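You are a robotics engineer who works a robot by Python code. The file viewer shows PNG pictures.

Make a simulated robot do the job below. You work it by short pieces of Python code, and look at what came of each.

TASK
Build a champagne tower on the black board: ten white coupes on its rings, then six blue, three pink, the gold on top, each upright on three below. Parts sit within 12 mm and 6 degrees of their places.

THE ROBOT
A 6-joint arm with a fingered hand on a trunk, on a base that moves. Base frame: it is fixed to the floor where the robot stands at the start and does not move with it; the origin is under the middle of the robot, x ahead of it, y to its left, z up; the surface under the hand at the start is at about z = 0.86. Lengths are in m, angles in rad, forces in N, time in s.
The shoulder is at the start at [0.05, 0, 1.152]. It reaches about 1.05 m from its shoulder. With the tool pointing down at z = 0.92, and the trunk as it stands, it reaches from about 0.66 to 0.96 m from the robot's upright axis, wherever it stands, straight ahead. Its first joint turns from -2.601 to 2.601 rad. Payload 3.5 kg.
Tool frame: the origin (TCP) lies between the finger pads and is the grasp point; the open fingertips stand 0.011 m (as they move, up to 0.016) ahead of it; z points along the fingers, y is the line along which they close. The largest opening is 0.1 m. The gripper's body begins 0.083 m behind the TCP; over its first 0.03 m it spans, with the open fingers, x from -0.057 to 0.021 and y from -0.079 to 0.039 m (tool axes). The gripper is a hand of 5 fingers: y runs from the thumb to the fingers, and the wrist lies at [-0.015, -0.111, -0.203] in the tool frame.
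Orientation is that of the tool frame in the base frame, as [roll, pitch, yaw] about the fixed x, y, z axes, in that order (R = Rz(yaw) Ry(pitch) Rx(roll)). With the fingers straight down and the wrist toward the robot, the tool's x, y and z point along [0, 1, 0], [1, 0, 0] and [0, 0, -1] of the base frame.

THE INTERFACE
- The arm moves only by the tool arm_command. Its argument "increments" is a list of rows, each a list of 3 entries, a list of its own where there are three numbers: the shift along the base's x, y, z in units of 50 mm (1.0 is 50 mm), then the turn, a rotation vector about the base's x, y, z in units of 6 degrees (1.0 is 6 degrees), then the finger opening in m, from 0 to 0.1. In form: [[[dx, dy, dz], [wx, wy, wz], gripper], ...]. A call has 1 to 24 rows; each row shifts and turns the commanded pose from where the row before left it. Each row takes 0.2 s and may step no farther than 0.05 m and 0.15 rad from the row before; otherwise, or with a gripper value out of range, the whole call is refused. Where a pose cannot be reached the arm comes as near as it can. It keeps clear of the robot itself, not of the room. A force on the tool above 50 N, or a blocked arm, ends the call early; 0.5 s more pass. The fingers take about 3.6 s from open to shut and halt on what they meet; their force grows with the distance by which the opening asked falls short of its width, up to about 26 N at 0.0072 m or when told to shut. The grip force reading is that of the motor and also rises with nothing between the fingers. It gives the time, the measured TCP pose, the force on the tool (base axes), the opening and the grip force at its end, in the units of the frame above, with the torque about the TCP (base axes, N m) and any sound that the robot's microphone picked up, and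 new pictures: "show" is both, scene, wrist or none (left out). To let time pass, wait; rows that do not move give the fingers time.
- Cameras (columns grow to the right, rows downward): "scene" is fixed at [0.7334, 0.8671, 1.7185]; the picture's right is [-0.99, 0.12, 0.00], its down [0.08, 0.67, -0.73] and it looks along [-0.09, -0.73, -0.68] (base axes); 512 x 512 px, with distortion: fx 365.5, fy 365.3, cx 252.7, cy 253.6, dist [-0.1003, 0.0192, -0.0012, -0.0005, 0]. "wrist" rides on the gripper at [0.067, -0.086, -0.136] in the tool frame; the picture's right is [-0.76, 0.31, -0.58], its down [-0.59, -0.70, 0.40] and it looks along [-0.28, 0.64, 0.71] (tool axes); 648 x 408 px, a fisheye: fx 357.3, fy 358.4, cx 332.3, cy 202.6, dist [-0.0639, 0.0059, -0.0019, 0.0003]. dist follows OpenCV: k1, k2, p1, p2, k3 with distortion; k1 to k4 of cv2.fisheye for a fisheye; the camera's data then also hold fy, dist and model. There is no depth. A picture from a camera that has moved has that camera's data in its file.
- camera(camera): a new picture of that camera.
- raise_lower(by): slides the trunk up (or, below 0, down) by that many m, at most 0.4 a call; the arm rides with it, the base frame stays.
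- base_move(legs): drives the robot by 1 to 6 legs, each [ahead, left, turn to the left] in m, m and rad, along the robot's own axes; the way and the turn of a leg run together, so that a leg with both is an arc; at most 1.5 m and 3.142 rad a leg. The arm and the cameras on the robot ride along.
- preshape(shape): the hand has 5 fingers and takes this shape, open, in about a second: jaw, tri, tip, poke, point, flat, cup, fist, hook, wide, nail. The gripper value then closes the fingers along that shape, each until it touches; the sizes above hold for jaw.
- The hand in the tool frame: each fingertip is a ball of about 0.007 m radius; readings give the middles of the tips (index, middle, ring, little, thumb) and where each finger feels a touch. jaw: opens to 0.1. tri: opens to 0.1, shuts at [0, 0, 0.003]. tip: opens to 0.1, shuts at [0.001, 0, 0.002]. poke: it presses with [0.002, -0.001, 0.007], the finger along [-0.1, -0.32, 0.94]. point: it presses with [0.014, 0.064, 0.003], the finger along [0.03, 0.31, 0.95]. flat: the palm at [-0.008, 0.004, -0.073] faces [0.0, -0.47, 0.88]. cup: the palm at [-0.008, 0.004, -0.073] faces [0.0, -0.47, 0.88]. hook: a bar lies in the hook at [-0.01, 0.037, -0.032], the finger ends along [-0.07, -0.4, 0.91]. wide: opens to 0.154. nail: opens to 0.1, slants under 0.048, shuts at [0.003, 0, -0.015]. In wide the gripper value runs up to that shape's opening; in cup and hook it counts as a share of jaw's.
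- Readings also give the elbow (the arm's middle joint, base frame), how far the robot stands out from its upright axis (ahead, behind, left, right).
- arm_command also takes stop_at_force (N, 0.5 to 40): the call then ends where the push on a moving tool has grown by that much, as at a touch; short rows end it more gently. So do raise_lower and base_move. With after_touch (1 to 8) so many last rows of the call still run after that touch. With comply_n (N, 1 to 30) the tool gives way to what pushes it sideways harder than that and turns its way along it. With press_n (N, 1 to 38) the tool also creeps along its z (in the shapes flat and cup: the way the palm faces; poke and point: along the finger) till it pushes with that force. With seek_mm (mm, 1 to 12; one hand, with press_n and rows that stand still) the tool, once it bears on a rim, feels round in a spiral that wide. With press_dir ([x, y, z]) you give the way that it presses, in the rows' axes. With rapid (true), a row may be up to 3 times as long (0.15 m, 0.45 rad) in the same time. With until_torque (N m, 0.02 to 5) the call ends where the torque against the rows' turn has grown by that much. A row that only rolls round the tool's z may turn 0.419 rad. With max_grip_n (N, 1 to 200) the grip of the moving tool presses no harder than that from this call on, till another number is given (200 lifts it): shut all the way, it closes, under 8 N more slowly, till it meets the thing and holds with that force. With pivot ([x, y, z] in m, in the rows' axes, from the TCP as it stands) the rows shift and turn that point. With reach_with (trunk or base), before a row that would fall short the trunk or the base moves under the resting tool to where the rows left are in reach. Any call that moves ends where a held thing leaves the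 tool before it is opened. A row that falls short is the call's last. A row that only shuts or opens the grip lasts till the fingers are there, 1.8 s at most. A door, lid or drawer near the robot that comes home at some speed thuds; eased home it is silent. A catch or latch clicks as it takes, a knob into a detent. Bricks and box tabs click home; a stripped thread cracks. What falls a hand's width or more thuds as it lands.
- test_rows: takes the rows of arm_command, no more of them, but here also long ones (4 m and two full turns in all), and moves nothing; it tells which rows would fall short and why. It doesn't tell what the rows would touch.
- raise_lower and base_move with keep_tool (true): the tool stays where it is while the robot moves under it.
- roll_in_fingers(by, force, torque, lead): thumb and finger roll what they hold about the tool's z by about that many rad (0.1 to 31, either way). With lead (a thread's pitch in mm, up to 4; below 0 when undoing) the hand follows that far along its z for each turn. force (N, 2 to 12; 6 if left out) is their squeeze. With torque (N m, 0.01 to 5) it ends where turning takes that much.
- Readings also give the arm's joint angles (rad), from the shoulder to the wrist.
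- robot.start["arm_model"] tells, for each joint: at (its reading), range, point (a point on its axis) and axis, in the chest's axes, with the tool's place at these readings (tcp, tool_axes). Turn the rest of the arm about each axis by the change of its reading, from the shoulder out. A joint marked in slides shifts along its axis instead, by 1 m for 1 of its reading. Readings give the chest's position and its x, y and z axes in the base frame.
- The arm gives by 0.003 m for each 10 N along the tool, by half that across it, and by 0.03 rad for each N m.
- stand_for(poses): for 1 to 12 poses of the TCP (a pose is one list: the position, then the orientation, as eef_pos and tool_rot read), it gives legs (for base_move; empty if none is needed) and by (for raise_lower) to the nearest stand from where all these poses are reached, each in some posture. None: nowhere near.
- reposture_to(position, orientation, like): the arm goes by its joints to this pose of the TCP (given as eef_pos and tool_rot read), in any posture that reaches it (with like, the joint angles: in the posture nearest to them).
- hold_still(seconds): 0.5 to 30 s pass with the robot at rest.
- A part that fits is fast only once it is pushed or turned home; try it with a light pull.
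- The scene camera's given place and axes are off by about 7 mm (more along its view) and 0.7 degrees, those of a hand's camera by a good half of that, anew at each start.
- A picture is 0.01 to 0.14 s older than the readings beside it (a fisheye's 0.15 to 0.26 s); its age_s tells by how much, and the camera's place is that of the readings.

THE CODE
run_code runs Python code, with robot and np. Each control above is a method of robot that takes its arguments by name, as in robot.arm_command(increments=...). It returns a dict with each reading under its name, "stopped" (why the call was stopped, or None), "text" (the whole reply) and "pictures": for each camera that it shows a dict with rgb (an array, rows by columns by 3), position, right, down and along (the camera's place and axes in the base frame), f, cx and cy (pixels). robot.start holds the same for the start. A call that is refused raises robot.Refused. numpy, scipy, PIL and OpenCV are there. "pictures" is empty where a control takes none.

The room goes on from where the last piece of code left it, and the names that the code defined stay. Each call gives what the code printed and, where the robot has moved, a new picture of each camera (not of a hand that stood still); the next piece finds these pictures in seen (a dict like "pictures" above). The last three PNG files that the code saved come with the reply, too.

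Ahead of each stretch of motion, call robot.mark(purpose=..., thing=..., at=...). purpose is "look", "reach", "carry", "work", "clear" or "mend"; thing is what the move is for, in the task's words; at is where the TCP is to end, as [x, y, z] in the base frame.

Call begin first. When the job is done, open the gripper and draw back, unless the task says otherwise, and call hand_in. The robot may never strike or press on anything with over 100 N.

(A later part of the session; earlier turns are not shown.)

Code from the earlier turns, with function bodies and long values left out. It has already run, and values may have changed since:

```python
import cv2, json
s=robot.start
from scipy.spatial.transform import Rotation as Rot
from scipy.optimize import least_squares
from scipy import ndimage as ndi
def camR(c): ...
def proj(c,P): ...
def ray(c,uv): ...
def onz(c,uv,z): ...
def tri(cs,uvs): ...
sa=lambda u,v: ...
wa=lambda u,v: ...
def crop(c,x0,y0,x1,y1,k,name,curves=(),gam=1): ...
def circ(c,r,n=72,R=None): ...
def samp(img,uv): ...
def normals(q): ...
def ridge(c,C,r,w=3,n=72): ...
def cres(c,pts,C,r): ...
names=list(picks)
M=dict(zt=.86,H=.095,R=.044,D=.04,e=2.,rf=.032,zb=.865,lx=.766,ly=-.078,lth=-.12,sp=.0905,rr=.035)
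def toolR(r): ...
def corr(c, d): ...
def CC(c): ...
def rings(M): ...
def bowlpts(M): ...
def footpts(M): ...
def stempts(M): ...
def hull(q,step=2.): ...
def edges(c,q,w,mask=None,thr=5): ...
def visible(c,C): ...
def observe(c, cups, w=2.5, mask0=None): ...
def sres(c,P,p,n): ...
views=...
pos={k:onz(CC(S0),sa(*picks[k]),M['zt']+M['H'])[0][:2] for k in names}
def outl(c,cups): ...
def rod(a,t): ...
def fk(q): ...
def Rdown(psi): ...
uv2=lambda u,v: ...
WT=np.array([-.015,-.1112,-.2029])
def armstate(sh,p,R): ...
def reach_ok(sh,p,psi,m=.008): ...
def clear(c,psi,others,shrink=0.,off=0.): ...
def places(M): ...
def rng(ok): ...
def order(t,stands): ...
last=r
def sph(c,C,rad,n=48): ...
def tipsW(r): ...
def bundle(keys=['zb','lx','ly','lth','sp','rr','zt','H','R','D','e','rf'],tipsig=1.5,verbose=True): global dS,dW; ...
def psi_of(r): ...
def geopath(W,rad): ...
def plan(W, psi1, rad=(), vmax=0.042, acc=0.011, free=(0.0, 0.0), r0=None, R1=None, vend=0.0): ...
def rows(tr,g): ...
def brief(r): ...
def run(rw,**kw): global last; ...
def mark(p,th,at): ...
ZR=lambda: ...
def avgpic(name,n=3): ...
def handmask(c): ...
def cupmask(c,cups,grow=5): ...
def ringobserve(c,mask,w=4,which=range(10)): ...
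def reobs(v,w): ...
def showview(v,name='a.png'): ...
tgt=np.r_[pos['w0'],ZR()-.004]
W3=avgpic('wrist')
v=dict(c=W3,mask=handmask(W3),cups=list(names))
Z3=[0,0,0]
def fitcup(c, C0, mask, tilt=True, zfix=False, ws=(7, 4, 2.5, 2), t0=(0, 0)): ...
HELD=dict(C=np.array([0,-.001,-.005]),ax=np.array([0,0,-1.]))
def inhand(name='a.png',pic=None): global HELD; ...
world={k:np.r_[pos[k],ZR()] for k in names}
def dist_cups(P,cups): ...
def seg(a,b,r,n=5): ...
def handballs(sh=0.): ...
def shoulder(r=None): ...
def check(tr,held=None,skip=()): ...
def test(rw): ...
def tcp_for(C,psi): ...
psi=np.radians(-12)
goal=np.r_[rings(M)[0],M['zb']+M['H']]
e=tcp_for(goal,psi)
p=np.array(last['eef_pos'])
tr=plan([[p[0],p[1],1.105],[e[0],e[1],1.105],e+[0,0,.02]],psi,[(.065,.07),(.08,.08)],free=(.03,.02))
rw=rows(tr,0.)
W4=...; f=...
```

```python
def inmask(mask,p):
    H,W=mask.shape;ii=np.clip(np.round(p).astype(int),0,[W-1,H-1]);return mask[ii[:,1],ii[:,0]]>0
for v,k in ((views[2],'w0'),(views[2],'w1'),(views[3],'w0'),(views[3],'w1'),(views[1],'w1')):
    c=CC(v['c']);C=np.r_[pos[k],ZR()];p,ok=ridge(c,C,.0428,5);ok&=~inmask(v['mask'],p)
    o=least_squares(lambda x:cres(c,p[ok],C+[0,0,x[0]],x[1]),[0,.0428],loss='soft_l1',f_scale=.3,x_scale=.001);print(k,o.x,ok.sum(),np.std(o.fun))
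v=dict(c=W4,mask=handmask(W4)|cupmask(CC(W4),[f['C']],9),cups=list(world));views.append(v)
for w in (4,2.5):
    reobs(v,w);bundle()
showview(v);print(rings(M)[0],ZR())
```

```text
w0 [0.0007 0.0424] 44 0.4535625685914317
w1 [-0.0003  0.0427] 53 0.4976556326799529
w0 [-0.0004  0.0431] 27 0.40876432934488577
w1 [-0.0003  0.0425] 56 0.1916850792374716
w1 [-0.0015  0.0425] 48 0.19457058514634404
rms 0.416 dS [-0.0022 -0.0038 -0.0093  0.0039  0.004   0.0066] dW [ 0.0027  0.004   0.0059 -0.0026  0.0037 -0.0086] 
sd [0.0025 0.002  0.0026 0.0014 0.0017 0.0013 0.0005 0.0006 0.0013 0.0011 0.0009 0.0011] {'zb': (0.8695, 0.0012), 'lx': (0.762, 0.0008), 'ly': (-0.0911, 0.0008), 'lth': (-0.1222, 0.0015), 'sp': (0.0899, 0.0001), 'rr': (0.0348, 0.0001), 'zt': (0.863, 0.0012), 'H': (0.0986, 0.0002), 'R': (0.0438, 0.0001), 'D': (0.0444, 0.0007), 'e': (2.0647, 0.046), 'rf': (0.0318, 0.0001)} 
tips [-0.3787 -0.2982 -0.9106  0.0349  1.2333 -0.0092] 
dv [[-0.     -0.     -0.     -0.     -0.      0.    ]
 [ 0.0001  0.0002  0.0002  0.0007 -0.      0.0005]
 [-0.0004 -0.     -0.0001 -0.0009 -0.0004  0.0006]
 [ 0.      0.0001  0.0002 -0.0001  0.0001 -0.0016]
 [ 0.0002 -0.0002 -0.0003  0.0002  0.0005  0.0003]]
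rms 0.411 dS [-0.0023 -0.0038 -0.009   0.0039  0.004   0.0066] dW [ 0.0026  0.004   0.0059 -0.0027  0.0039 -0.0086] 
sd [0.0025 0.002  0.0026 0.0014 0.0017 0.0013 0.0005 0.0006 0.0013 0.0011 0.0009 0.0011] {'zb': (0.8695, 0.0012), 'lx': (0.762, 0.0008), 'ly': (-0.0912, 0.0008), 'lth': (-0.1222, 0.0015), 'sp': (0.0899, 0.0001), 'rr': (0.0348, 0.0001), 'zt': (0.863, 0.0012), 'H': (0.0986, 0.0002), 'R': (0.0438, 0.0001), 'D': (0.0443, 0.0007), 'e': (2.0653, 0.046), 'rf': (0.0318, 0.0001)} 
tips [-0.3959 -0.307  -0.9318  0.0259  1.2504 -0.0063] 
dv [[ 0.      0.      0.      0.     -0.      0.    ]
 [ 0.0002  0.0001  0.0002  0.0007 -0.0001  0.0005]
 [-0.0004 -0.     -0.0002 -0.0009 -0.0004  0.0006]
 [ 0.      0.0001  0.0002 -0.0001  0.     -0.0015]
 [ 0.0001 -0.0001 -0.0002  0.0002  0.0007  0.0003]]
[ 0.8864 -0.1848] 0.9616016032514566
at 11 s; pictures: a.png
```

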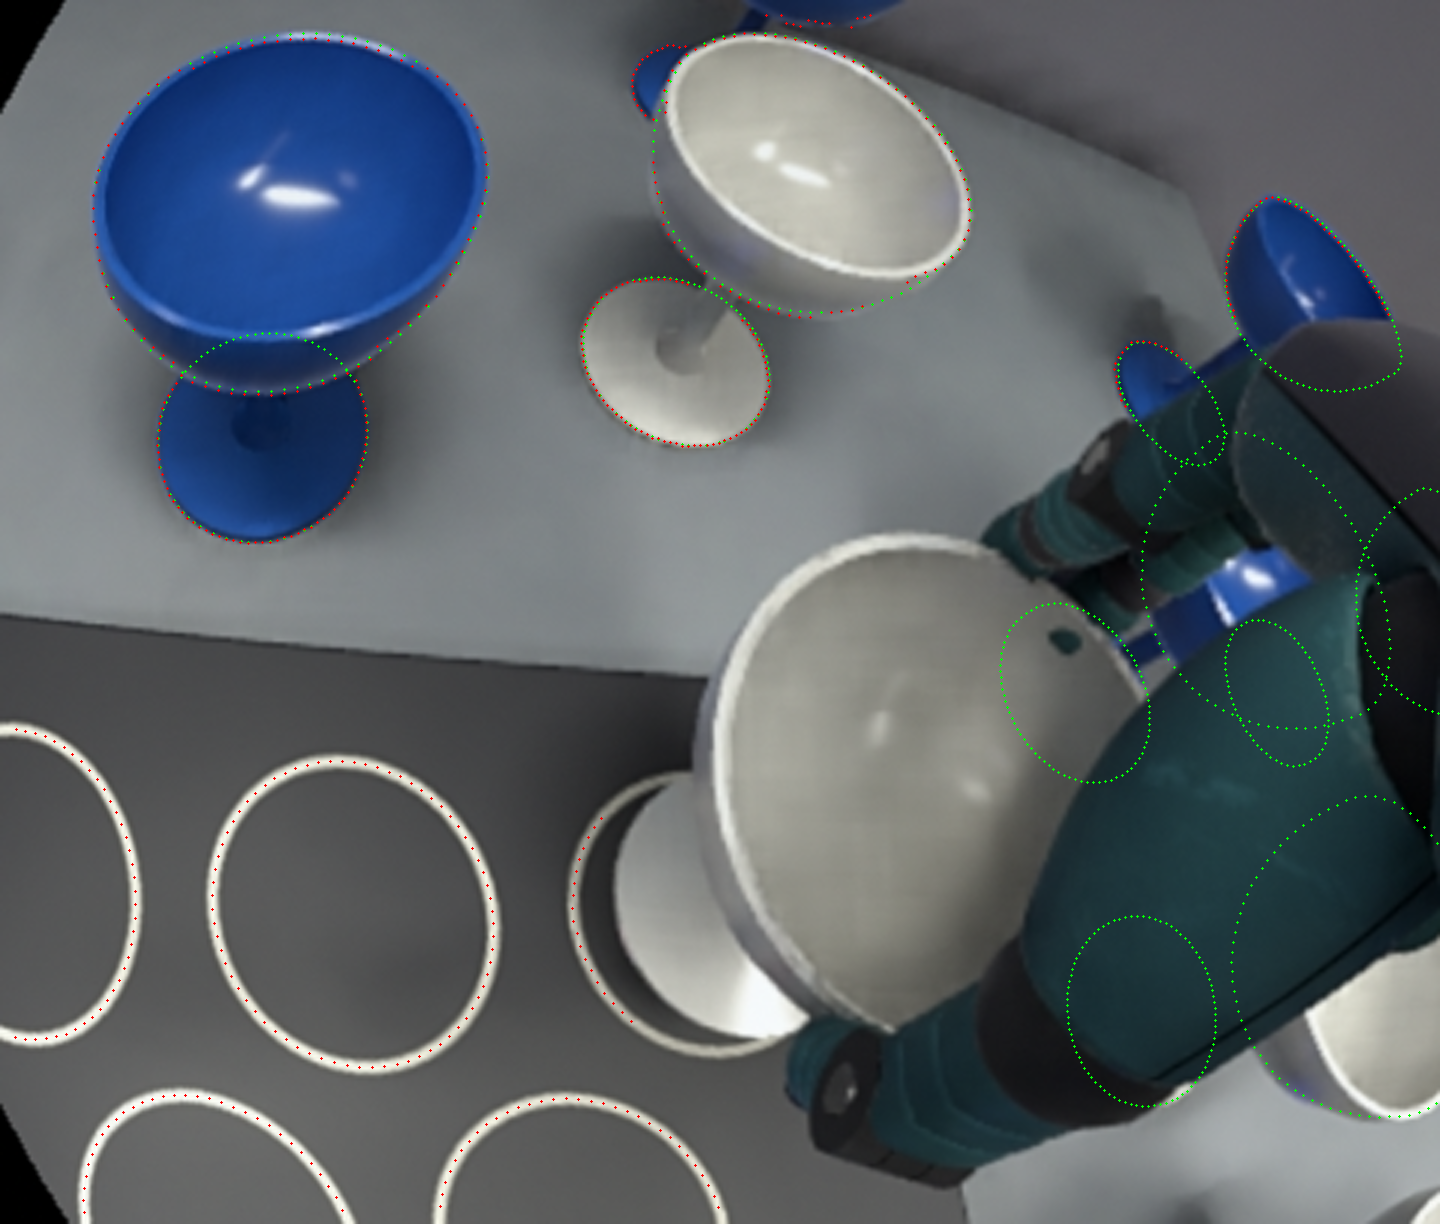

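```python
def ridge2(c,q,w,sig,mask):
    nn=normals(q);ts=np.arange(-w-4*sig,w+4*sig+.01,.2)
    pr=samp(c['rgb'].astype(float),q[:,None]+nn[:,None]*ts[None,:,None]).mean(-1)
    g=-ndi.gaussian_filter1d(pr-pr.mean(1,keepdims=True),sig*5,axis=1,order=2,mode='nearest')*(sig*5)**2
    g[:,np.abs(ts)>w]=-1e3;k=g.argmax(1)
    # middle between the two edges of the bright line
    d=ndi.gaussian_filter1d(pr,3,axis=1,order=1,mode='nearest');m=int(sig*5*2.2);t=np.zeros(len(q))
    for i,kk in enumerate(k): t[i]=(ts[kk-m+d[i,kk-m:kk].argmax()]+ts[kk+d[i,kk:kk+m].argmin()])/2
    p=q+nn*t[:,None];H,W=mask.shape
    ok=(np.abs(ts[k])<w-.3)&(g.max(1)>4)&~inmask(mask,q)&(p[:,0]>5)&(p[:,1]>5)&(p[:,0]<W-6)&(p[:,1]<H-6)
    return p[ok],nn[ok]
def chroma(c):
    o=dict(c);im=c['rgb'].astype(float);o['rgb']=im-im.mean(-1,keepdims=True)*.8;return o
def fitcup(c,C0,mask,white=True,tilt=True,zsig=.003,ws=(7,4,2.5,2),t0=(0,0),foot=True):
    x=np.r_[C0,t0];B=bowlpts(M);F=footpts(M);RM=circ([0,0,-.0003],.0426,120);xi=x.copy()
    pr=np.array([.01,.01,zsig]+[.1 if tilt else .0001]*2)
    if not white:c=chroma(c)
    sig=max(.8,.0009*c['f']/np.linalg.norm(C0-c['position']))
    def pts(x):
        Rm=Rot.from_rotvec([x[3],x[4],0]).as_matrix();return [x[:3]+A@Rm.T for A in (B,F,stempts(M),RM)]
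    E=np.zeros((0,2))
    for w in ws:
        b,f_,st,rm=pts(x);hb=hull(proj(c,b));m=mask.copy()
        if white:
            pr_,nr=ridge2(c,proj(c,rm),max(w,2.5),sig,m);m2=m.copy()
            cv2.polylines(m2,[np.round(proj(c,rm)).astype(np.int32)],True,1,int(2*(w+2.2*sig)+1));pb,nb=edges(c,hb,w,m2)
        else: pr_,nr=E,E;pb,nb=edges(c,hb,w,m)
        for h in (hb,hull(proj(c,st))):
            hp=np.round(h).astype(np.int32);cv2.fillPoly(m,[hp],1);cv2.polylines(m,[hp],True,1,int(2*w+3))
        pf,nf=edges(c,hull(proj(c,f_)),w,m) if foot else (E,E)
        def res(x):
            b,f_,_,rm=pts(x);e=np.concatenate([sres(c,A,p,n) if len(p) else [] for A,p,n in ((b,pb,nb),(f_,pf,nf),(rm,pr_,nr))])
            return np.r_[e/(1+(e/(.25*w))**2)**.4,(x-xi)/pr]
        o=least_squares(res,x,x_scale=[.001]*3+[.01]*2,max_nfev=12);x=o.x
    sd=np.sqrt(np.diag(np.linalg.pinv(o.jac.T@o.jac)))
    b,f_,_,rm=pts(x);Rm=Rot.from_rotvec([x[3],x[4],0]).as_matrix()
    return dict(C=x[:3],ax=Rm[:,2],foot=x[:3]-M['H']*Rm[:,2],sd=sd,n=(len(pb),len(pf),len(pr_)),rms=float(np.std(o.fun)),cur=[hull(proj(c,b)),hull(proj(c,f_)),(pb,(255,0,0)),(pf,(255,0,0)),(pr_,(255,0,255))])
def inhand(name='a.png',pic=None,white=True):
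    global HELD,WP
    WP=W=pic or avgpic('wrist');Rt=toolR(last);p=np.array(last['eef_pos']);a=Rt@HELD['ax']
    f=fitcup(CC(W),p+Rt@HELD['C'],handmask(W),white,t0=(-a[1],a[0]))
    HELD=dict(C=Rt.T@(f['C']-p),ax=Rt.T@f['ax'])
    print('held: rim',f['C'],'foot',f['foot'],'tilt deg',np.degrees(f['ax'][:2]).round(2),'in tool',HELD['C'],np.degrees(HELD['ax'][:2]).round(2),'n',f['n'],'rms',round(f['rms'],2),'sd',f['sd'])
    if name: crop(W,130,110,450,408,2,name,f['cur'])
    return f
HELD['C']=np.array([0,.0015,-.005])
f=inhand(pic=W4)
```

```text
held: rim [ 0.8867 -0.1849  0.9865] foot [ 0.887  -0.1868  0.8879] tilt deg [-0.16  1.12] in tool [ 0.0009  0.0017 -0.0052] [ 1.23 -0.18] n (13, 42, 48) rms 0.27 sd [0.0004 0.0002 0.0007 0.0022 0.0033]
at 11 s; pictures: a.png
```

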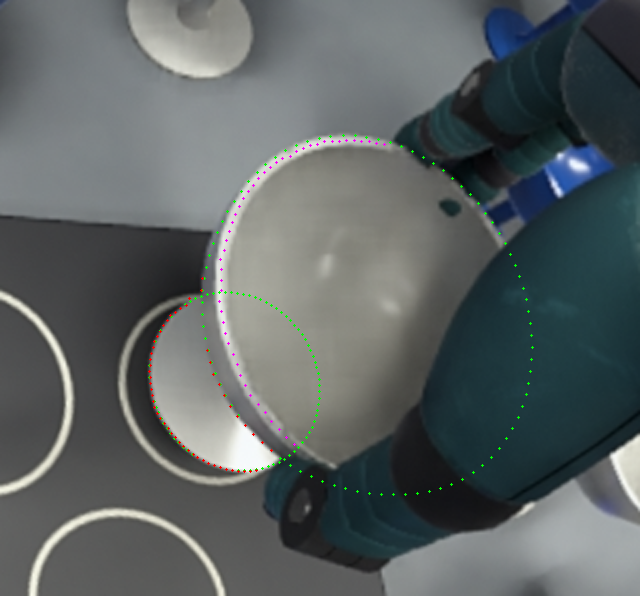

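```python
def spread(t,sp=.0912):
    m=dict(M);m['sp']=sp;return places(m)[t]
LOG=[]
def setdown(xy,z,press=.0008,force=2.5):
    Rt=toolR(last);a=Rt@HELD['ax'];Rn=Rot.from_rotvec(np.cross(a,[0,0,1.])).as_matrix()@Rt
    e=np.r_[xy,z+M['H']-press]-Rn@HELD['C'];p=np.array(last['eef_pos'])
    tr=plan([[e[0],e[1],e[2]+.55*(p[2]-e[2])],e],psi_of(last),[(.005,.005)],vmax=.005,acc=.002,R1=Rn,free=(0,.004))
    rw=rows(tr,0.)+[[Z3,Z3,0.]]*2
    run(rw,stop_at_force=force);print('aim',e,'err',np.array(last['eef_pos'])-e,'rot err',Rot.from_matrix(toolR(last)@Rn.T).as_rotvec())
setdown(spread(0)[0],M['zb']-.0004)
f=inhand();print(spread(0)[0])
```

```text
t 13.2 pos [0.8858, -0.1868, 0.9655] rot [-3.136, -0.018, 1.363] F [-0.8, -0.4, 0.1] gap 0.0838 grip 8.4 stopped stopped in row 7: the force on the tool changed by as much as was asked; the commanded pose now lies on the row's line, as far along as the tool got {'touch': [[0.0068, 0.0446, -0.0032], [-0.0086, 0.043, 0.0042], None, None, [-0.0003, -0.0418, 0.0036]], "joints allow a turn about the tool's z of": [1.222, -0.873], 'stopped in row 7': "the force on the tool changed by as much as was asked; the commanded pose now lies on the row's line, as far along as the tool got"}
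aim [ 0.8864 -0.1866  0.9618] err [-0.0006 -0.0002  0.0037] rot err [-0.0029  0.0031  0.0011]
held: rim [ 0.8877 -0.1854  0.9704] foot [ 0.8876 -0.1826  0.8718] tilt deg [ 0.05 -1.62] in tool [ 0.0018  0.0015 -0.0048] [-0.54  0.06] n (18, 43, 48) rms 0.26 sd [0.0004 0.0001 0.0007 0.0023 0.0032]
[ 0.8882 -0.1862]
at 13 s; pictures: scene, wrist, a.png
```

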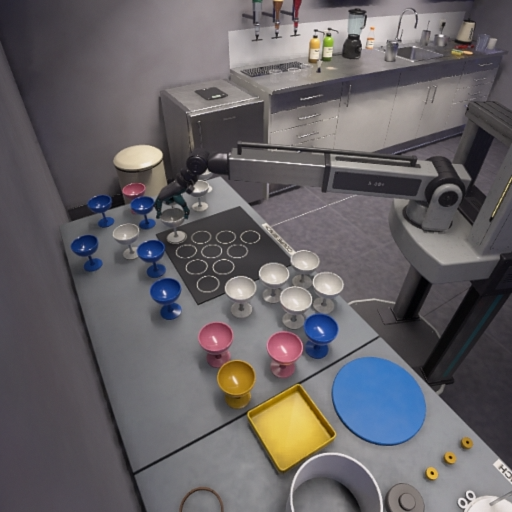

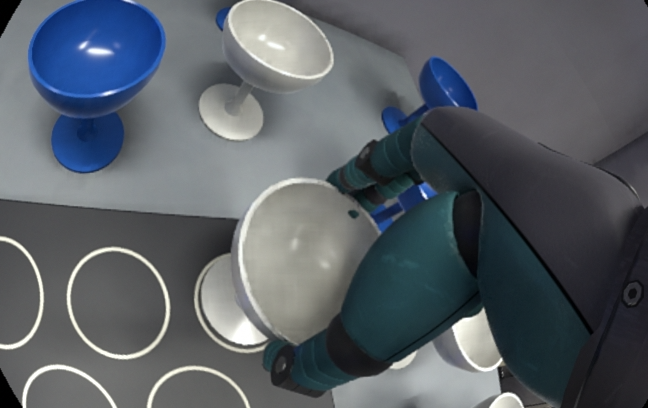

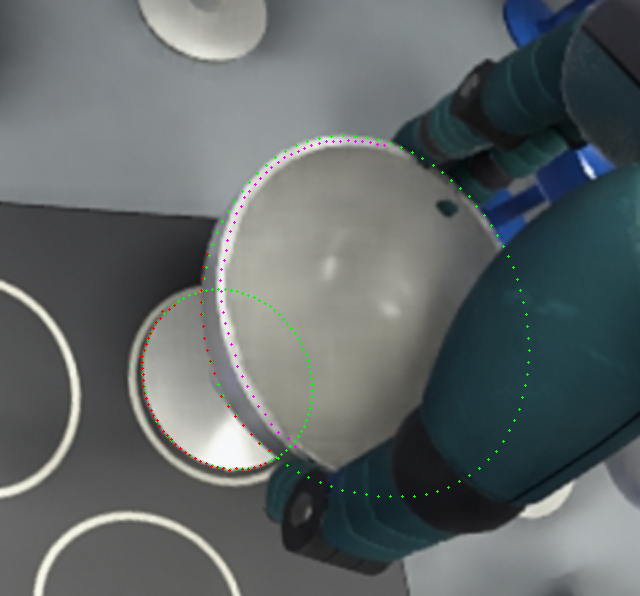

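```python
print(last['fingertips'])
last=robot.hold_still(seconds=1.0);brief(last);print(last['fingertips'])
f=inhand()
```

```text
[[0.0093, 0.0508, 0.0025], [-0.0085, 0.0476, 0.0041], [-0.0225, -0.0184, -0.0549], [-0.031, -0.017, -0.0618], [0.0007, -0.0467, 0.0033]]
t 14.2 pos [0.8857, -0.1869, 0.9656] rot [-3.136, -0.018, 1.363] F [0.5, -0.6, -0.6] gap 0.0837 grip 8.5 stopped None {'mean force': [-0.19, 0.21, 0.05], 'touch': [[0.0071, 0.0438, -0.0028], [-0.0077, 0.0434, 0.0041], None, None, [0.0004, -0.0427, 0.0029]]}
[[0.0093, 0.0508, 0.0025], [-0.0085, 0.0476, 0.0041], [-0.0225, -0.0184, -0.0549], [-0.031, -0.017, -0.0618], [0.0007, -0.0467, 0.0033]]
held: rim [ 0.8876 -0.1849  0.9695] foot [ 0.8879 -0.1792  0.8711] tilt deg [-0.15 -3.33] in tool [ 0.0024  0.0014 -0.0039] [-2.26  0.22] n (16, 46, 46) rms 0.38 sd [0.0005 0.0002 0.0009 0.0027 0.0037]
at 14 s; pictures: scene, wrist, a.png
```

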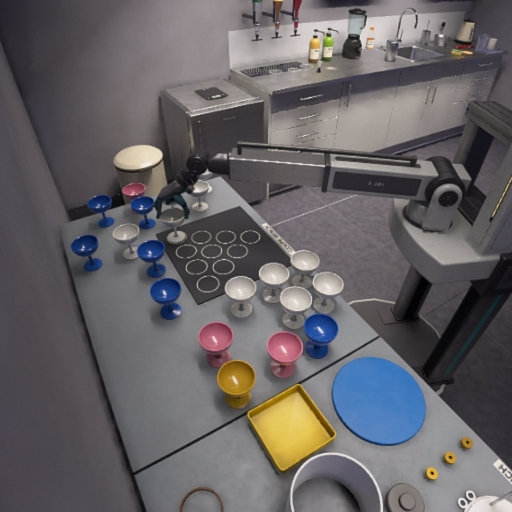

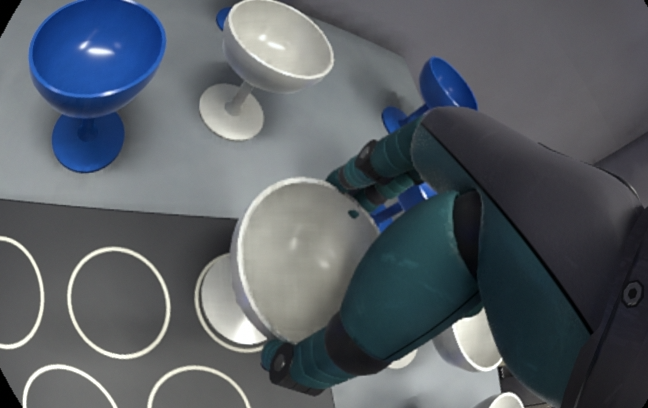

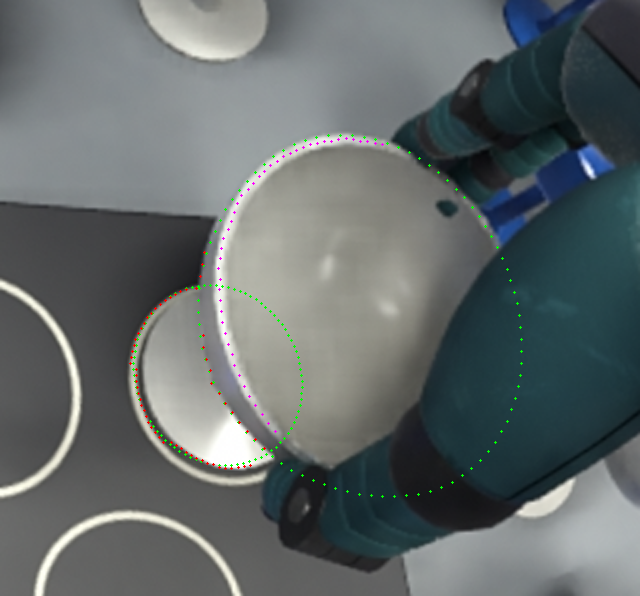

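```python
def edges(c,q,w,mask=None,thr=5,pol=0):
    nn=normals(q);ts=np.arange(-w,w+.01,.2)
    pr=samp(c['rgb'].astype(float),q[:,None]+nn[:,None]*ts[None,:,None])
    d=ndi.gaussian_filter1d(pr,2.5,axis=1,order=1,mode='nearest')*5
    g=np.linalg.norm(d,axis=-1) if pol==0 else pol*d.mean(-1)*1.7
    k=g.argmax(1);p=q+nn*ts[k][:,None];H,W=c['rgb'].shape[:2]
    ok=(k>1)&(k<len(ts)-2)&(g.max(1)>thr*1.7)&(p[:,0]>4)&(p[:,1]>4)&(p[:,0]<W-5)&(p[:,1]<H-5)
    if mask is not None: ok&=~inmask(mask,q)
    return p[ok],nn[ok]
def fitcup(c,C0,mask,white=True,tilt=True,zsig=.003,ws=(7,4,2.5,2),t0=(0,0),foot=True):
    x=np.r_[C0,t0];B=bowlpts(M);F=footpts(M);RM=circ([0,0,-.0003],.0426,120);xi=x.copy()
    pr=np.array([.01,.01,zsig]+[.1 if tilt else .0001]*2)
    if not white:c=chroma(c)
    sig=max(.8,.0009*c['f']/np.linalg.norm(C0-c['position']))
    def pts(x):
        Rm=Rot.from_rotvec([x[3],x[4],0]).as_matrix();return [x[:3]+A@Rm.T for A in (B,F,stempts(M),RM)]
    E=np.zeros((0,2))
    for w in ws:
        b,f_,st,rm=pts(x);hb=hull(proj(c,b));m=mask.copy()
        if white:
            pr_,nr=ridge2(c,proj(c,rm),max(w,2.5),sig,m);m2=m.copy()
            cv2.polylines(m2,[np.round(proj(c,rm)).astype(np.int32)],True,1,int(2*(w+2.2*sig)+1));pb,nb=edges(c,hb,w,m2)
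        else: pr_,nr=E,E;pb,nb=edges(c,hb,w,m)
        for h in (hb,hull(proj(c,st))):
            hp=np.round(h).astype(np.int32);cv2.fillPoly(m,[hp],1);cv2.polylines(m,[hp],True,1,int(2*w+3))
        pf,nf=edges(c,hull(proj(c,f_)),min(w,4.5),m,pol=-1 if white else 0) if foot else (E,E)
        def res(x):
            b,f_,_,rm=pts(x);e=np.concatenate([sres(c,A,p,n) if len(p) else [] for A,p,n in ((b,pb,nb),(f_,pf,nf),(rm,pr_,nr))])
            return np.r_[e/(1+(e/(.25*w))**2)**.4,(x-xi)/pr]
        o=least_squares(res,x,x_scale=[.001]*3+[.01]*2,max_nfev=12);x=o.x
    sd=np.sqrt(np.diag(np.linalg.pinv(o.jac.T@o.jac)))
    b,f_,_,rm=pts(x);Rm=Rot.from_rotvec([x[3],x[4],0]).as_matrix()
    return dict(C=x[:3],ax=Rm[:,2],foot=x[:3]-M['H']*Rm[:,2],sd=sd,n=(len(pb),len(pf),len(pr_)),rms=float(np.std(o.fun)),cur=[hull(proj(c,b)),hull(proj(c,f_)),(pb,(255,0,0)),(pf,(255,0,0)),(pr_,(255,0,255))])
HELD['ax']=np.array([-.01,0,-1.]);f=inhand(pic=WP)
mark('clear','white coupe',np.array(last['eef_pos'])+[0,0,.05])
run([[Z3,Z3,.1]])
W=avgpic('wrist');f=fitcup(CC(W),np.r_[f['foot'][:2],.968],handmask(W),ws=(4,2.5,2));print({k:v for k,v in f.items() if k!='cur'});crop(W,130,110,450,408,3,'b.png',f['cur'])
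```

```text
held: rim [ 0.8876 -0.185   0.9704] foot [ 0.8879 -0.1828  0.8718] tilt deg [-0.19 -1.28] in tool [ 0.0024  0.0014 -0.0048] [-0.26 -0.25] n (14, 39, 46) rms 0.25 sd [0.0004 0.0001 0.0007 0.0023 0.0031]
t 15.9 pos [0.8858, -0.187, 0.9656] rot [-3.136, -0.018, 1.363] F [0.2, 0.8, 0.9] gap 0.0999 grip 0.0 stopped None {'mean force': [-0.14, 0.03, 0.31], "joints allow a turn about the tool's z of": [1.222, -0.873]}
{'C': array([ 0.8878, -0.1833,  0.9696]), 'ax': array([-0.0019, -0.0013,  1.    ]), 'foot': array([ 0.888 , -0.1832,  0.871 ]), 'sd': array([0.0003, 0.0001, 0.0006, 0.0022, 0.0029]), 'n': (14, 42, 52), 'rms': 0.25493650526237893}
at 16 s; pictures: scene, wrist, a.png, b.png
```

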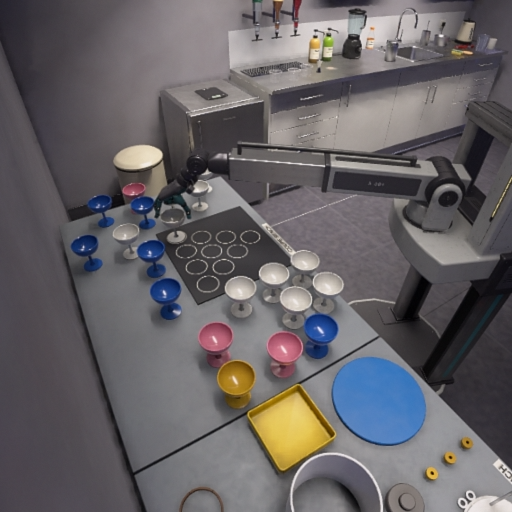

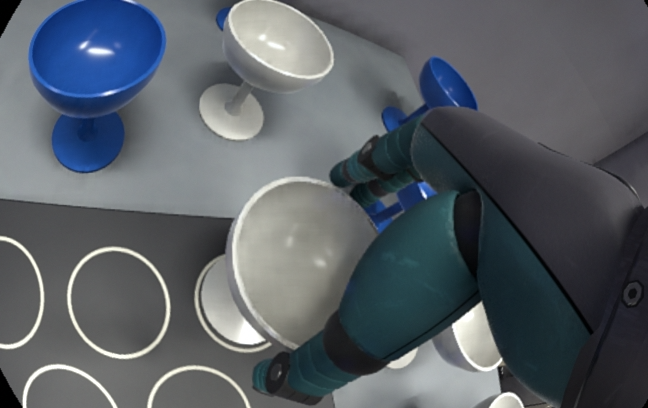

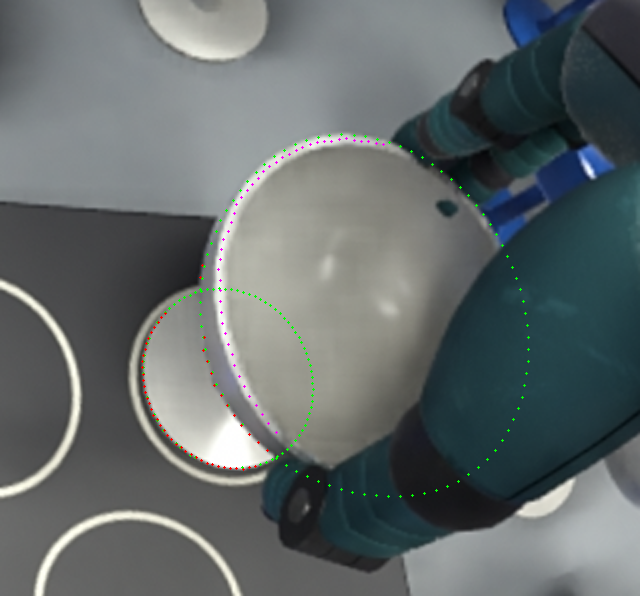

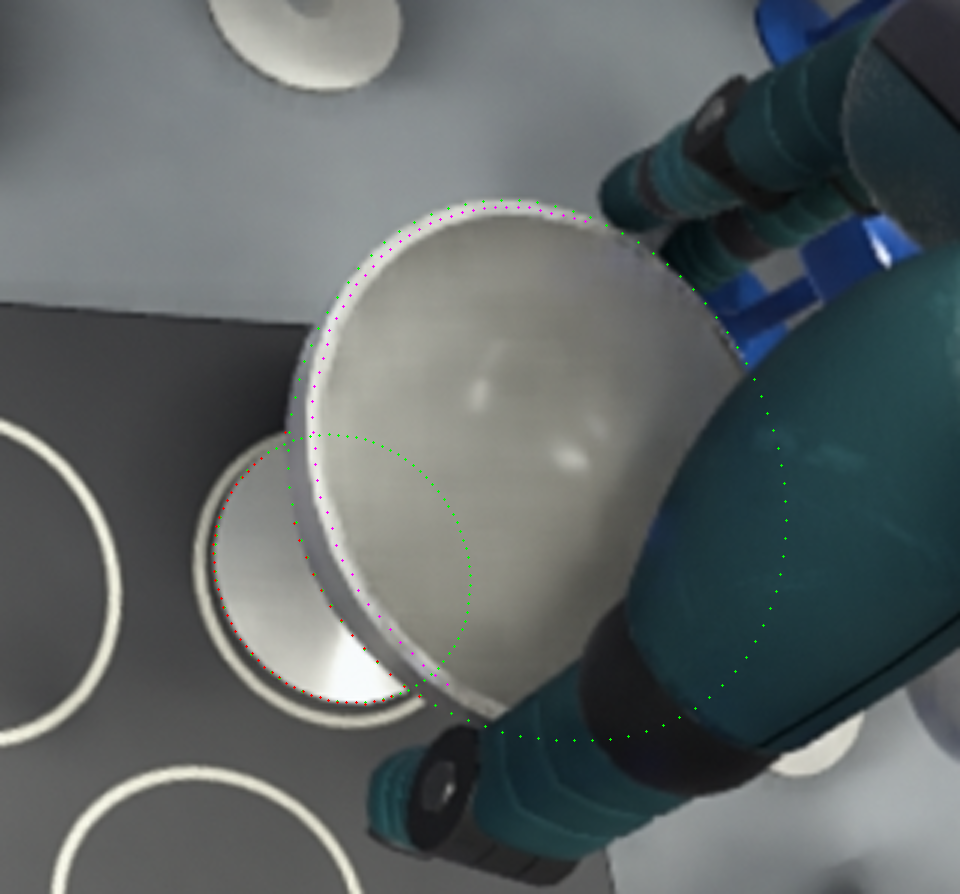

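```python
world['w0']=np.r_[(f['C'][:2]+f['foot'][:2])/2,.9685];placed={(0,0):'w0'}
f3=fitcup(CC(W3),np.r_[pos['w0'],ZR()],handmask(W3),ws=(4,2.5,2));print('bias',f3['C']-np.r_[pos['w0'],ZR()],f3['ax'])
COL=dict(w='white coupe',b='blue coupe',p='pink coupe',g='gold coupe')
def reachplan(k,psi_deg,off=0.,ztop=None,via=None,stop=0.):
    psi=np.radians(psi_deg);e=world[k]-Rdown(psi)@np.array([off,.0003,-.005]);p=np.array(last['eef_pos'])
    zt=ztop or max(p[2],e[2])+.065
    W_=[[p[0],p[1],zt]]+(via or [])+[[e[0],e[1],max(e[2]+.065,zt if via is None else 0)],e+[0,0,stop]]
    rad=[(zt-p[2]-.02,.05)]+[(.08,.08)]*len(via or [])+[(.06,W_[-2][2]-e[2]-.03)]
    tr=plan(W_,psi,rad,free=(.025,.035-stop if stop<.03 else 0));o=check(tr,skip=[k]);check(tr)
    return tr,e
def reach(k,tr,e,g0=.1):
    g=np.full(len(tr[0])-1,.1);g[tr[0][1:,2]<tr[0][0,2]+.015]=g0;g[4:]=.1
    rw=rows(tr,g)
    assert test(rw)
    mark('reach',COL[k[0]],e);run(rw);print('err',np.array(last['eef_pos'])-tr[0][-1],Rot.from_matrix(toolR(last)@tr[1][-1].T).as_rotvec())
    assert not last['stopped']
def seecup(k,name=None,C0=None,ws=(6,4,2.5,2),**kw):
    global WP
    WP=W=avgpic('wrist');f=fitcup(CC(W),world[k] if C0 is None else C0,handmask(W),k[0]=='w',ws=ws,**kw)
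    f['tool']=toolR(last).T@(f['C']-last['eef_pos'])
    print('see',k,f['C'],'foot',f['foot'],'tilt',np.degrees(f['ax'][:2]).round(2),'in tool',f['tool'],f['n'],round(f['rms'],2))
    if name:crop(W,130,110,450,408,2,name,f['cur'])
    return f
def grip(k,off=0.,force=8):
    global HELD,RG
    f=seecup(k);t=f['tool']
    assert abs(t[0]-off)<.003 and abs(t[1])<.0035 and -.009<t[2]<-.0025
    run([[Z3,Z3,0.0]],max_grip_n=force);RG=toolR(last)
    HELD=dict(C=np.array([t[0],.0015,t[2]]),ax=toolR(last).T@[0,0,1.]);inhand('a.png',white=k[0]=='w');print(last['fingertips'])
    assert .078<last['finger_gap']<.09
    del world[k]
def carryplan(xy,zrim,psi_deg,ztop,hover=.02,side=(0,0),via=None,zlift=None):
    psi=np.radians(psi_deg);e=tcp_for(np.r_[xy,zrim],psi);p=np.array(last['eef_pos']);h=e+[side[0],side[1],hover]
    zl=zlift or ztop
    tr=plan([[p[0],p[1],zl]]+(via or [])+[[h[0],h[1],ztop],h],psi,[(min(.12,zl-p[2]-.08),.07)]+[(.1,.1)]*len(via or [])+[(.07,min(.065,(ztop-h[2])*.7))],free=(.03,.025));check(tr,True)
    return tr,e
def carry(k,tr,e):
    rw=rows(tr,0.);assert test(rw)
    mark('carry',COL[k[0]],e);run(rw);print('err',np.array(last['eef_pos'])-tr[0][-1],Rot.from_matrix(toolR(last)@tr[1][-1].T).as_rotvec());print(last['fingertips'])
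    assert not last['stopped']
    return inhand('b.png',white=k[0]=='w')
tr,e=reachplan('w1',-20);reach('w1',tr,e);grip('w1')
```

```text
bias [-0.0006  0.0004  0.0009] [-0.006   0.0001  1.    ]
rows 13 clear hand/bowl/foot/arm [0.0025 1.     1.     0.1639] at [0 0 0 0] L 0.73 0.747 bend 1.04
rows 13 clear hand/bowl/foot/arm [0.0025 1.     1.     0.1596] at [ 0  0  0 12] L 0.73 0.747 bend 1.04
every row is in reach
t 19.0 pos [0.7995, -0.3756, 0.9561] rot [3.138, -0.011, 1.221] F [-0.4, 0.2, 0.6] gap 0.0999 grip 0.1 stopped None {"joints allow a turn about the tool's z of": [1.396, -1.047]}
err [ 0.0008  0.0014 -0.0007] [ 0.0091 -0.0071 -0.0008]
see w1 [ 0.7974 -0.3774  0.9614] foot [ 0.7981 -0.3776  0.8628] tilt [-0.39  0.1 ] in tool [-0.0024 -0.0013 -0.0053] (13, 45, 49) 0.28
t 20.7 pos [0.7996, -0.3757, 0.956] rot [3.138, -0.011, 1.221] F [0.7, 0.4, -0.3] gap 0.0767 grip 7.9 stopped None {'mean force': [0.1, 0.06, 0.03], 'touch': [[0.007, 0.0425, -0.0032], [-0.0086, 0.0429, 0.0035], None, None, [-0.0011, -0.042, 0.0021]], "joints allow a turn about the tool's z of": [1.396, -1.047]}
held: rim [ 0.7997 -0.3783  0.9619] foot [ 0.8005 -0.3782  0.8633] tilt deg [-0.47 -0.08] in tool [-0.0023  0.001  -0.0059] [ 0.4  -0.21] n (15, 44, 47) rms 0.27 sd [0.0004 0.0002 0.0007 0.002  0.0032]
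[[0.0088, 0.0496, 0.0015], [-0.0097, 0.0483, 0.0041], [-0.0234, -0.0176, -0.0453], [-0.0315, -0.0173, -0.0545], [-0.0003, -0.0468, 0.0034]]
Traceback (most recent call last):
  File "code20", line 43, in <module>
    tr,e=reachplan('w1',-20);reach('w1',tr,e);grip('w1')
                                              ~~~~^^^^^^
  File "code20", line 31, in grip
    assert .078<last['finger_gap']<.09
           ^^^^^^^^^^^^^^^^^^^^^^^^^^^
AssertionError
at 21 s; pictures: scene, wrist, a.png
```

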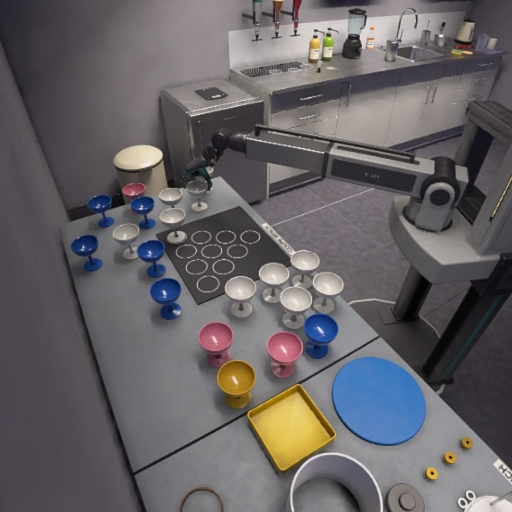

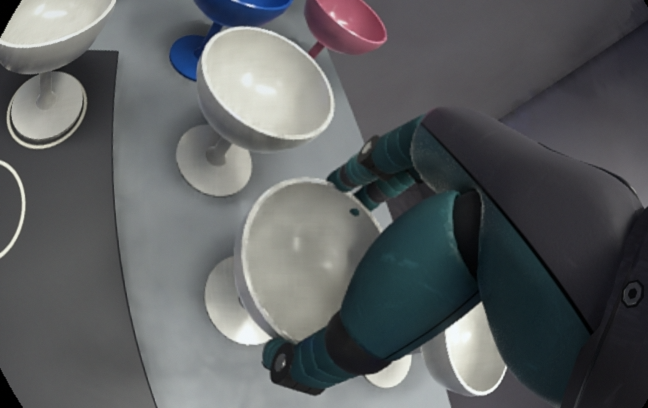

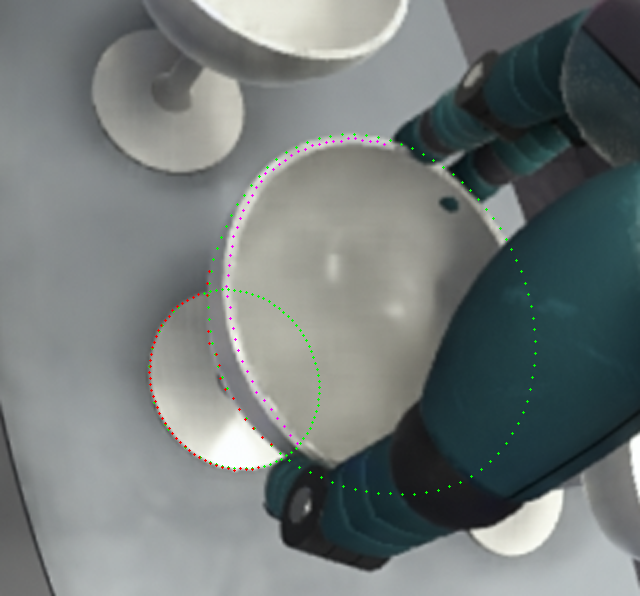

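```python
def grip(k,off=0.,force=8):
    global HELD,RG
    f=seecup(k);t=f['tool']
    assert abs(t[0]-off)<.0035 and abs(t[1])<.004 and -.009<t[2]<-.0025
    run([[Z3,Z3,0.0]],max_grip_n=force);RG=toolR(last)
    HELD=dict(C=np.array([t[0],.0015,t[2]]),ax=toolR(last).T@[0,0,1.]);inhand('a.png',white=k[0]=='w');print(last['fingertips'])
    del world[k]
    assert .07<last['finger_gap']<.09 and all(last['touch'][i] is not None for i in (0,1,4))
def brief(r):
    print('t',r['time_s'],'pos',r['eef_pos'],'rot',r['tool_rot'],'F',r['ft_force'],'gap',r['finger_gap'],'grip',r['grip_force'],'stopped',(r['stopped'] or '')[:70],{k:v for k,v in r.items() if k not in s and k!='pictures' and not k.startswith(('joints allow','stopped'))})
del world['w1']
SHIFT=np.array([0,.001]);xy=spread(0)[4]+SHIFT+[0,.001];print(xy,np.linalg.norm(xy-world['w0'][:2]))
tr,e=carryplan(xy,.969,-5,1.105);f=carry('w1',tr,e)
```

```text
[ 0.8526 -0.1003] 0.09017308517685553
rows 18 clear hand/bowl/foot/arm [0.0222 0.0079 0.0122 0.1849] at [ 0 17 13 17] L 0.697 0.738 bend 1.15
every row is in reach
t 24.9 pos [0.8517, -0.0979, 0.9839] rot [-3.138, 0.003, 1.48] F [0.3, 0.6, -0.4] gap 0.0836 grip 7.7 stopped  {'touch': [[0.0074, 0.042, -0.0021], [-0.0084, 0.042, 0.0044], None, None, [-0.0005, -0.0425, 0.0028]]}
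err [-0.0001 -0.0001  0.0008] [-0.0027  0.0038 -0.0035]
[[0.0091, 0.0484, 0.0019], [-0.0087, 0.0476, 0.0045], [-0.0229, -0.019, -0.0541], [-0.0314, -0.0174, -0.0634], [-0.0011, -0.0484, 0.0023]]
held: rim [ 0.8518 -0.0987  0.989 ] foot [ 0.8509 -0.1008  0.8905] tilt deg [0.51 1.2 ] in tool [-0.0008  0.0001 -0.0051] [1.07 0.19] n (17, 42, 47) rms 0.25 sd [0.0004 0.0001 0.0007 0.0023 0.0031]
at 25 s; pictures: scene, wrist, b.png
```

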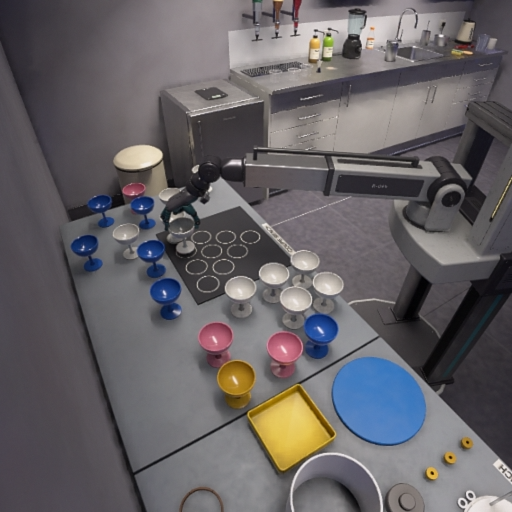

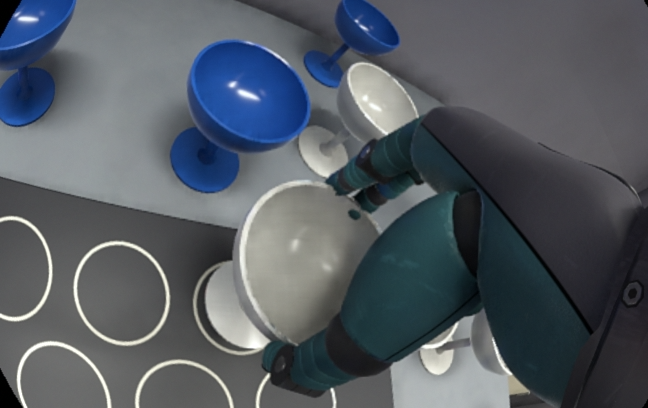

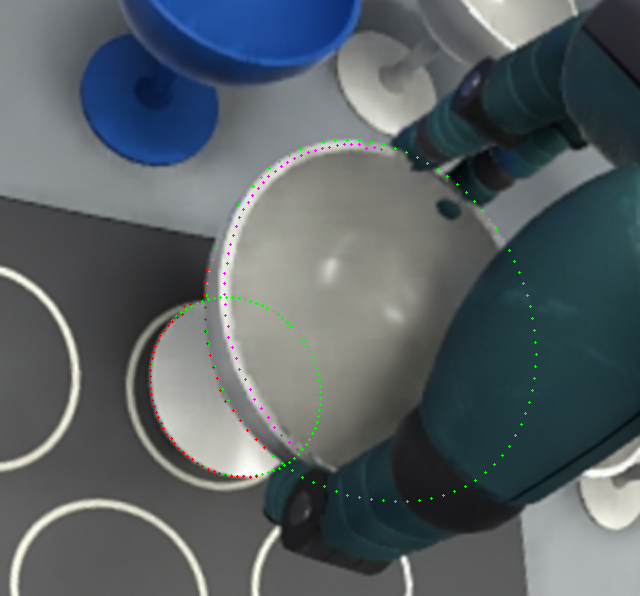

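```python
def setdown(k,xy,zrim,press=.0005,force=4,level=0.,wf=.6):
    Rt=toolR(last);a=Rt@HELD['ax'];Rn=Rot.from_rotvec(level*np.cross(a,[0,0,1.])).as_matrix()@Rt
    a=Rn@HELD['ax']
    e=np.r_[xy+wf*M['H']*a[:2],zrim-press]-Rn@HELD['C'];p=np.array(last['eef_pos'])
    tr=plan([[e[0],e[1],e[2]+.5*(p[2]-e[2])],e],psi_of(last),[(.005,.005)],vmax=.005,acc=.002,R1=Rn,free=(0,.004));check(tr,True)
    rw=rows(tr,0.)+[[Z3,Z3,0.]]*2
    run(rw,stop_at_force=force);print('aim',xy,'err',np.array(last['eef_pos'])-e,'rot err',Rot.from_matrix(toolR(last)@Rn.T).as_rotvec())
    return inhand('b.png',white=k[0]=='w')
def release(k,key,f,zrim,g=.1):
    mark('clear',COL[k[0]],np.array(last['eef_pos'])+[0,0,.05])
    run([[Z3,Z3,g]])
    f=seecup(k,'c.png',np.r_[f['foot'][:2],f['C'][2]],ws=(4,2.5,2))
    world[k]=np.r_[(f['C'][:2]+f['foot'][:2])/2,zrim];placed[key]=k
    print('off place',world[k][:2]-places(M)[key[0]][key[1]],{j:round(float(np.linalg.norm(world[k]-C)),4) for j,C in world.items() if j!=k and np.linalg.norm(world[k]-C)<.1})
xy=np.array([.8526,-.0995]);f=setdown('w1',xy,.9692)
```

```text
rows 7 clear hand/bowl/foot/arm [0.0125 0.0046 0.0262 0.1746] at [6 6 5 6] L 0.698 0.698 bend 0.98
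t 26.8 pos [0.8535, -0.097, 0.9657] rot [-3.138, 0.003, 1.48] F [-1.0, -0.3, 1.7] gap 0.0814 grip 7.6 stopped  {'mean force': [-0.48, -0.52, 2.37], 'touch': [[0.0068, 0.0417, -0.0039], [-0.0084, 0.043, 0.0039], None, None, [-0.0024, -0.0433, 0.0033]]}
aim [ 0.8526 -0.0995] err [0.0005 0.0004 0.0021] rot err [0. 0. 0.]
held: rim [ 0.8522 -0.0992  0.9701] foot [ 0.851  -0.1008  0.8716] tilt deg [0.7  0.94] in tool [-0.0024 -0.0011 -0.0044] [0.83 0.41] n (14, 43, 47) rms 0.22 sd [0.0004 0.0001 0.0007 0.002  0.0028]
at 27 s; pictures: scene, wrist, b.png
```

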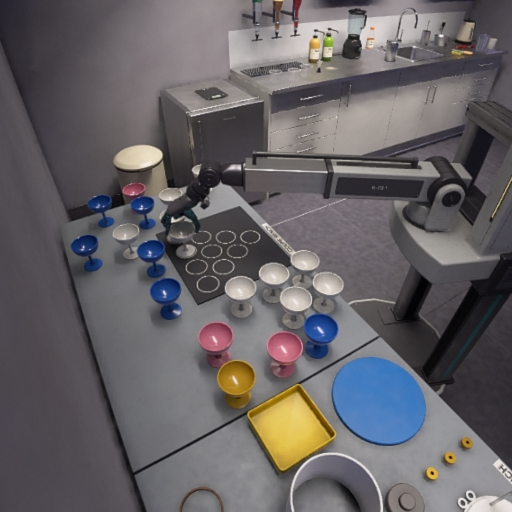

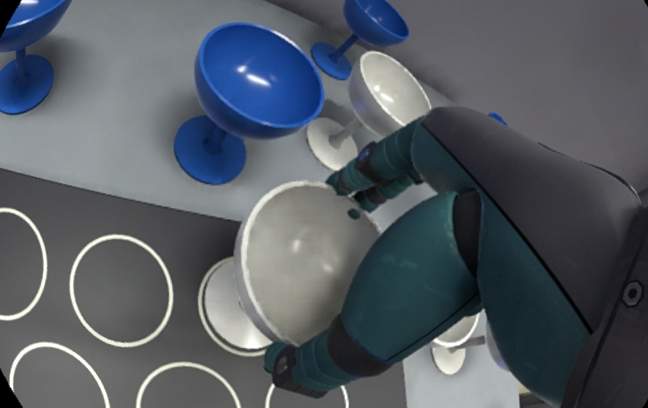

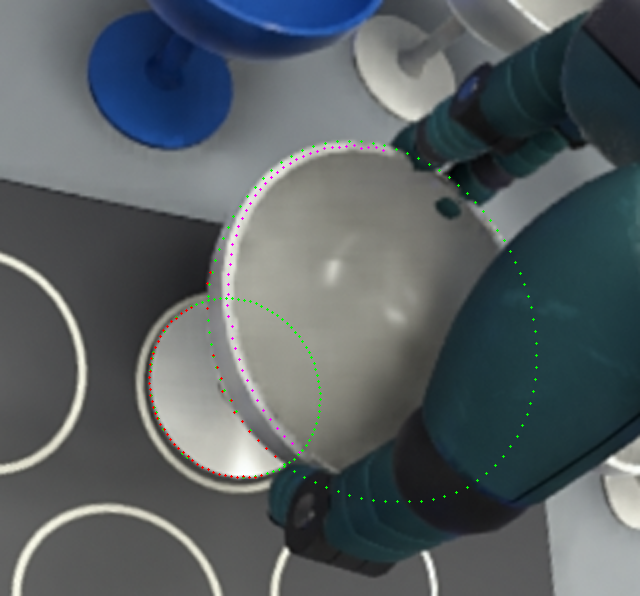

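```python
Z1=.969
release('w1',(0,4),f,Z1)
tr,e=reachplan('w2',-30);reach('w2',tr,e);grip('w2')
def target(t,i,dmin=.0912,extra=(0,0)):
    nom=spread(t)[i]+extra;z=Z1+t*M['H'];nb=[C[:2] for C in world.values() if abs(C[2]-z)<.03 and np.linalg.norm(C[:2]-nom)<.1]
    o=least_squares(lambda x:np.r_[x-nom,[5*min(0,np.linalg.norm(x-c)-dmin) for c in nb]]*1000,nom)
    print('target',o.x,'off place',o.x-places(M)[t][i]);return o.x
xy=target(0,1);tr,e=carryplan(xy,Z1,-60,1.105);f=carry('w2',tr,e)
```

```text
t 28.5 pos [0.8529, -0.0981, 0.964] rot [-3.138, 0.003, 1.48] F [-0.4, -0.3, 0.2] gap 0.0996 grip 0.1 stopped  {'mean force': [-0.01, -0.26, 0.34]}
see w1 [ 0.8516 -0.1005  0.9703] foot [ 0.852  -0.1004  0.8717] tilt [-0.23 -0.1 ] in tool [-0.0026 -0.0011 -0.0063] (14, 44, 47) 0.24
off place [0.0006 0.0016] {'w0': 0.0903}
rows 14 clear hand/bowl/foot/arm [0.0049 1.     1.     0.1608] at [0 0 0 0] L 0.698 0.803 bend 1.04
rows 14 clear hand/bowl/foot/arm [0.004  1.     1.     0.1596] at [13  0  0 13] L 0.698 0.803 bend 1.04
every row is in reach
t 31.8 pos [0.9013, -0.3339, 0.9575] rot [-3.14, 0.001, 1.047] F [-0.1, 0.2, -0.8] gap 0.0996 grip 0.1 stopped  {}
err [-0.0004 -0.0008  0.0007] [-0.0001  0.0019 -0.0002]
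see w2 [ 0.9009 -0.332   0.9618] foot [ 0.9013 -0.3322  0.8632] tilt [-0.22  0.1 ] in tool [ 0.0014 -0.0013 -0.0043] (18, 45, 49) 0.28
t 33.7 pos [0.9017, -0.3338, 0.9575] rot [-3.141, 0.001, 1.047] F [0.3, 0.5, -0.6] gap 0.0773 grip 7.9 stopped  {'mean force': [-0.1, 0.17, 0.03], 'touch': [[0.0091, 0.0425, -0.003], [-0.0088, 0.0428, 0.0037], None, None, [0.0, -0.0433, 0.0032]]}
held: rim [ 0.9016 -0.332   0.9617] foot [ 0.9019 -0.3322  0.8631] tilt deg [-0.2  0.1] in tool [ 0.0015 -0.001  -0.0042] [-0.07 -0.25] n (17, 44, 47) rms 0.29 sd [0.0003 0.0003 0.0007 0.0022 0.0032]
[[0.008, 0.0484, 0.0012], [-0.0094, 0.048, 0.004], [-0.0239, -0.0179, -0.0461], [-0.0323, -0.0166, -0.0557], [0.0001, -0.0481, 0.0033]]
target [ 0.7971 -0.1751] off place [-0.     -0.0012]
rows 16 clear hand/bowl/foot/arm [0.0208 0.0086 0.0133 0.1664] at [15 15 11  0] L 0.683 0.807 bend 1.33
every row is in reach
t 37.6 pos [0.7958, -0.1751, 0.9837] rot [3.132, 0.003, 0.525] F [-0.5, 0.2, -1.3] gap 0.0764 grip 8.2 stopped  {'touch': [[0.0081, 0.0422, -0.0027], [-0.0094, 0.0426, 0.0039], None, None, [0.0008, -0.0416, 0.003]]}
err [-0.0005  0.0016 -0.0011] [-0.0098 -0.0022  0.0014]
[[0.0097, 0.0485, 0.0025], [-0.0094, 0.048, 0.004], [-0.0234, -0.0206, -0.0545], [-0.0317, -0.0168, -0.0631], [0.0001, -0.0481, 0.0033]]
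held: rim [ 0.7952 -0.1753  0.9877] foot [ 0.7955 -0.1753  0.8892] tilt deg [-0.16  0.02] in tool [-0.0006 -0.0001 -0.004 ] [-0.3   0.45] n (16, 34, 36) rms 0.3 sd [0.0002 0.0005 0.001  0.0035 0.0039]
at 38 s; pictures: scene, wrist, c.png, a.png, b.png
```

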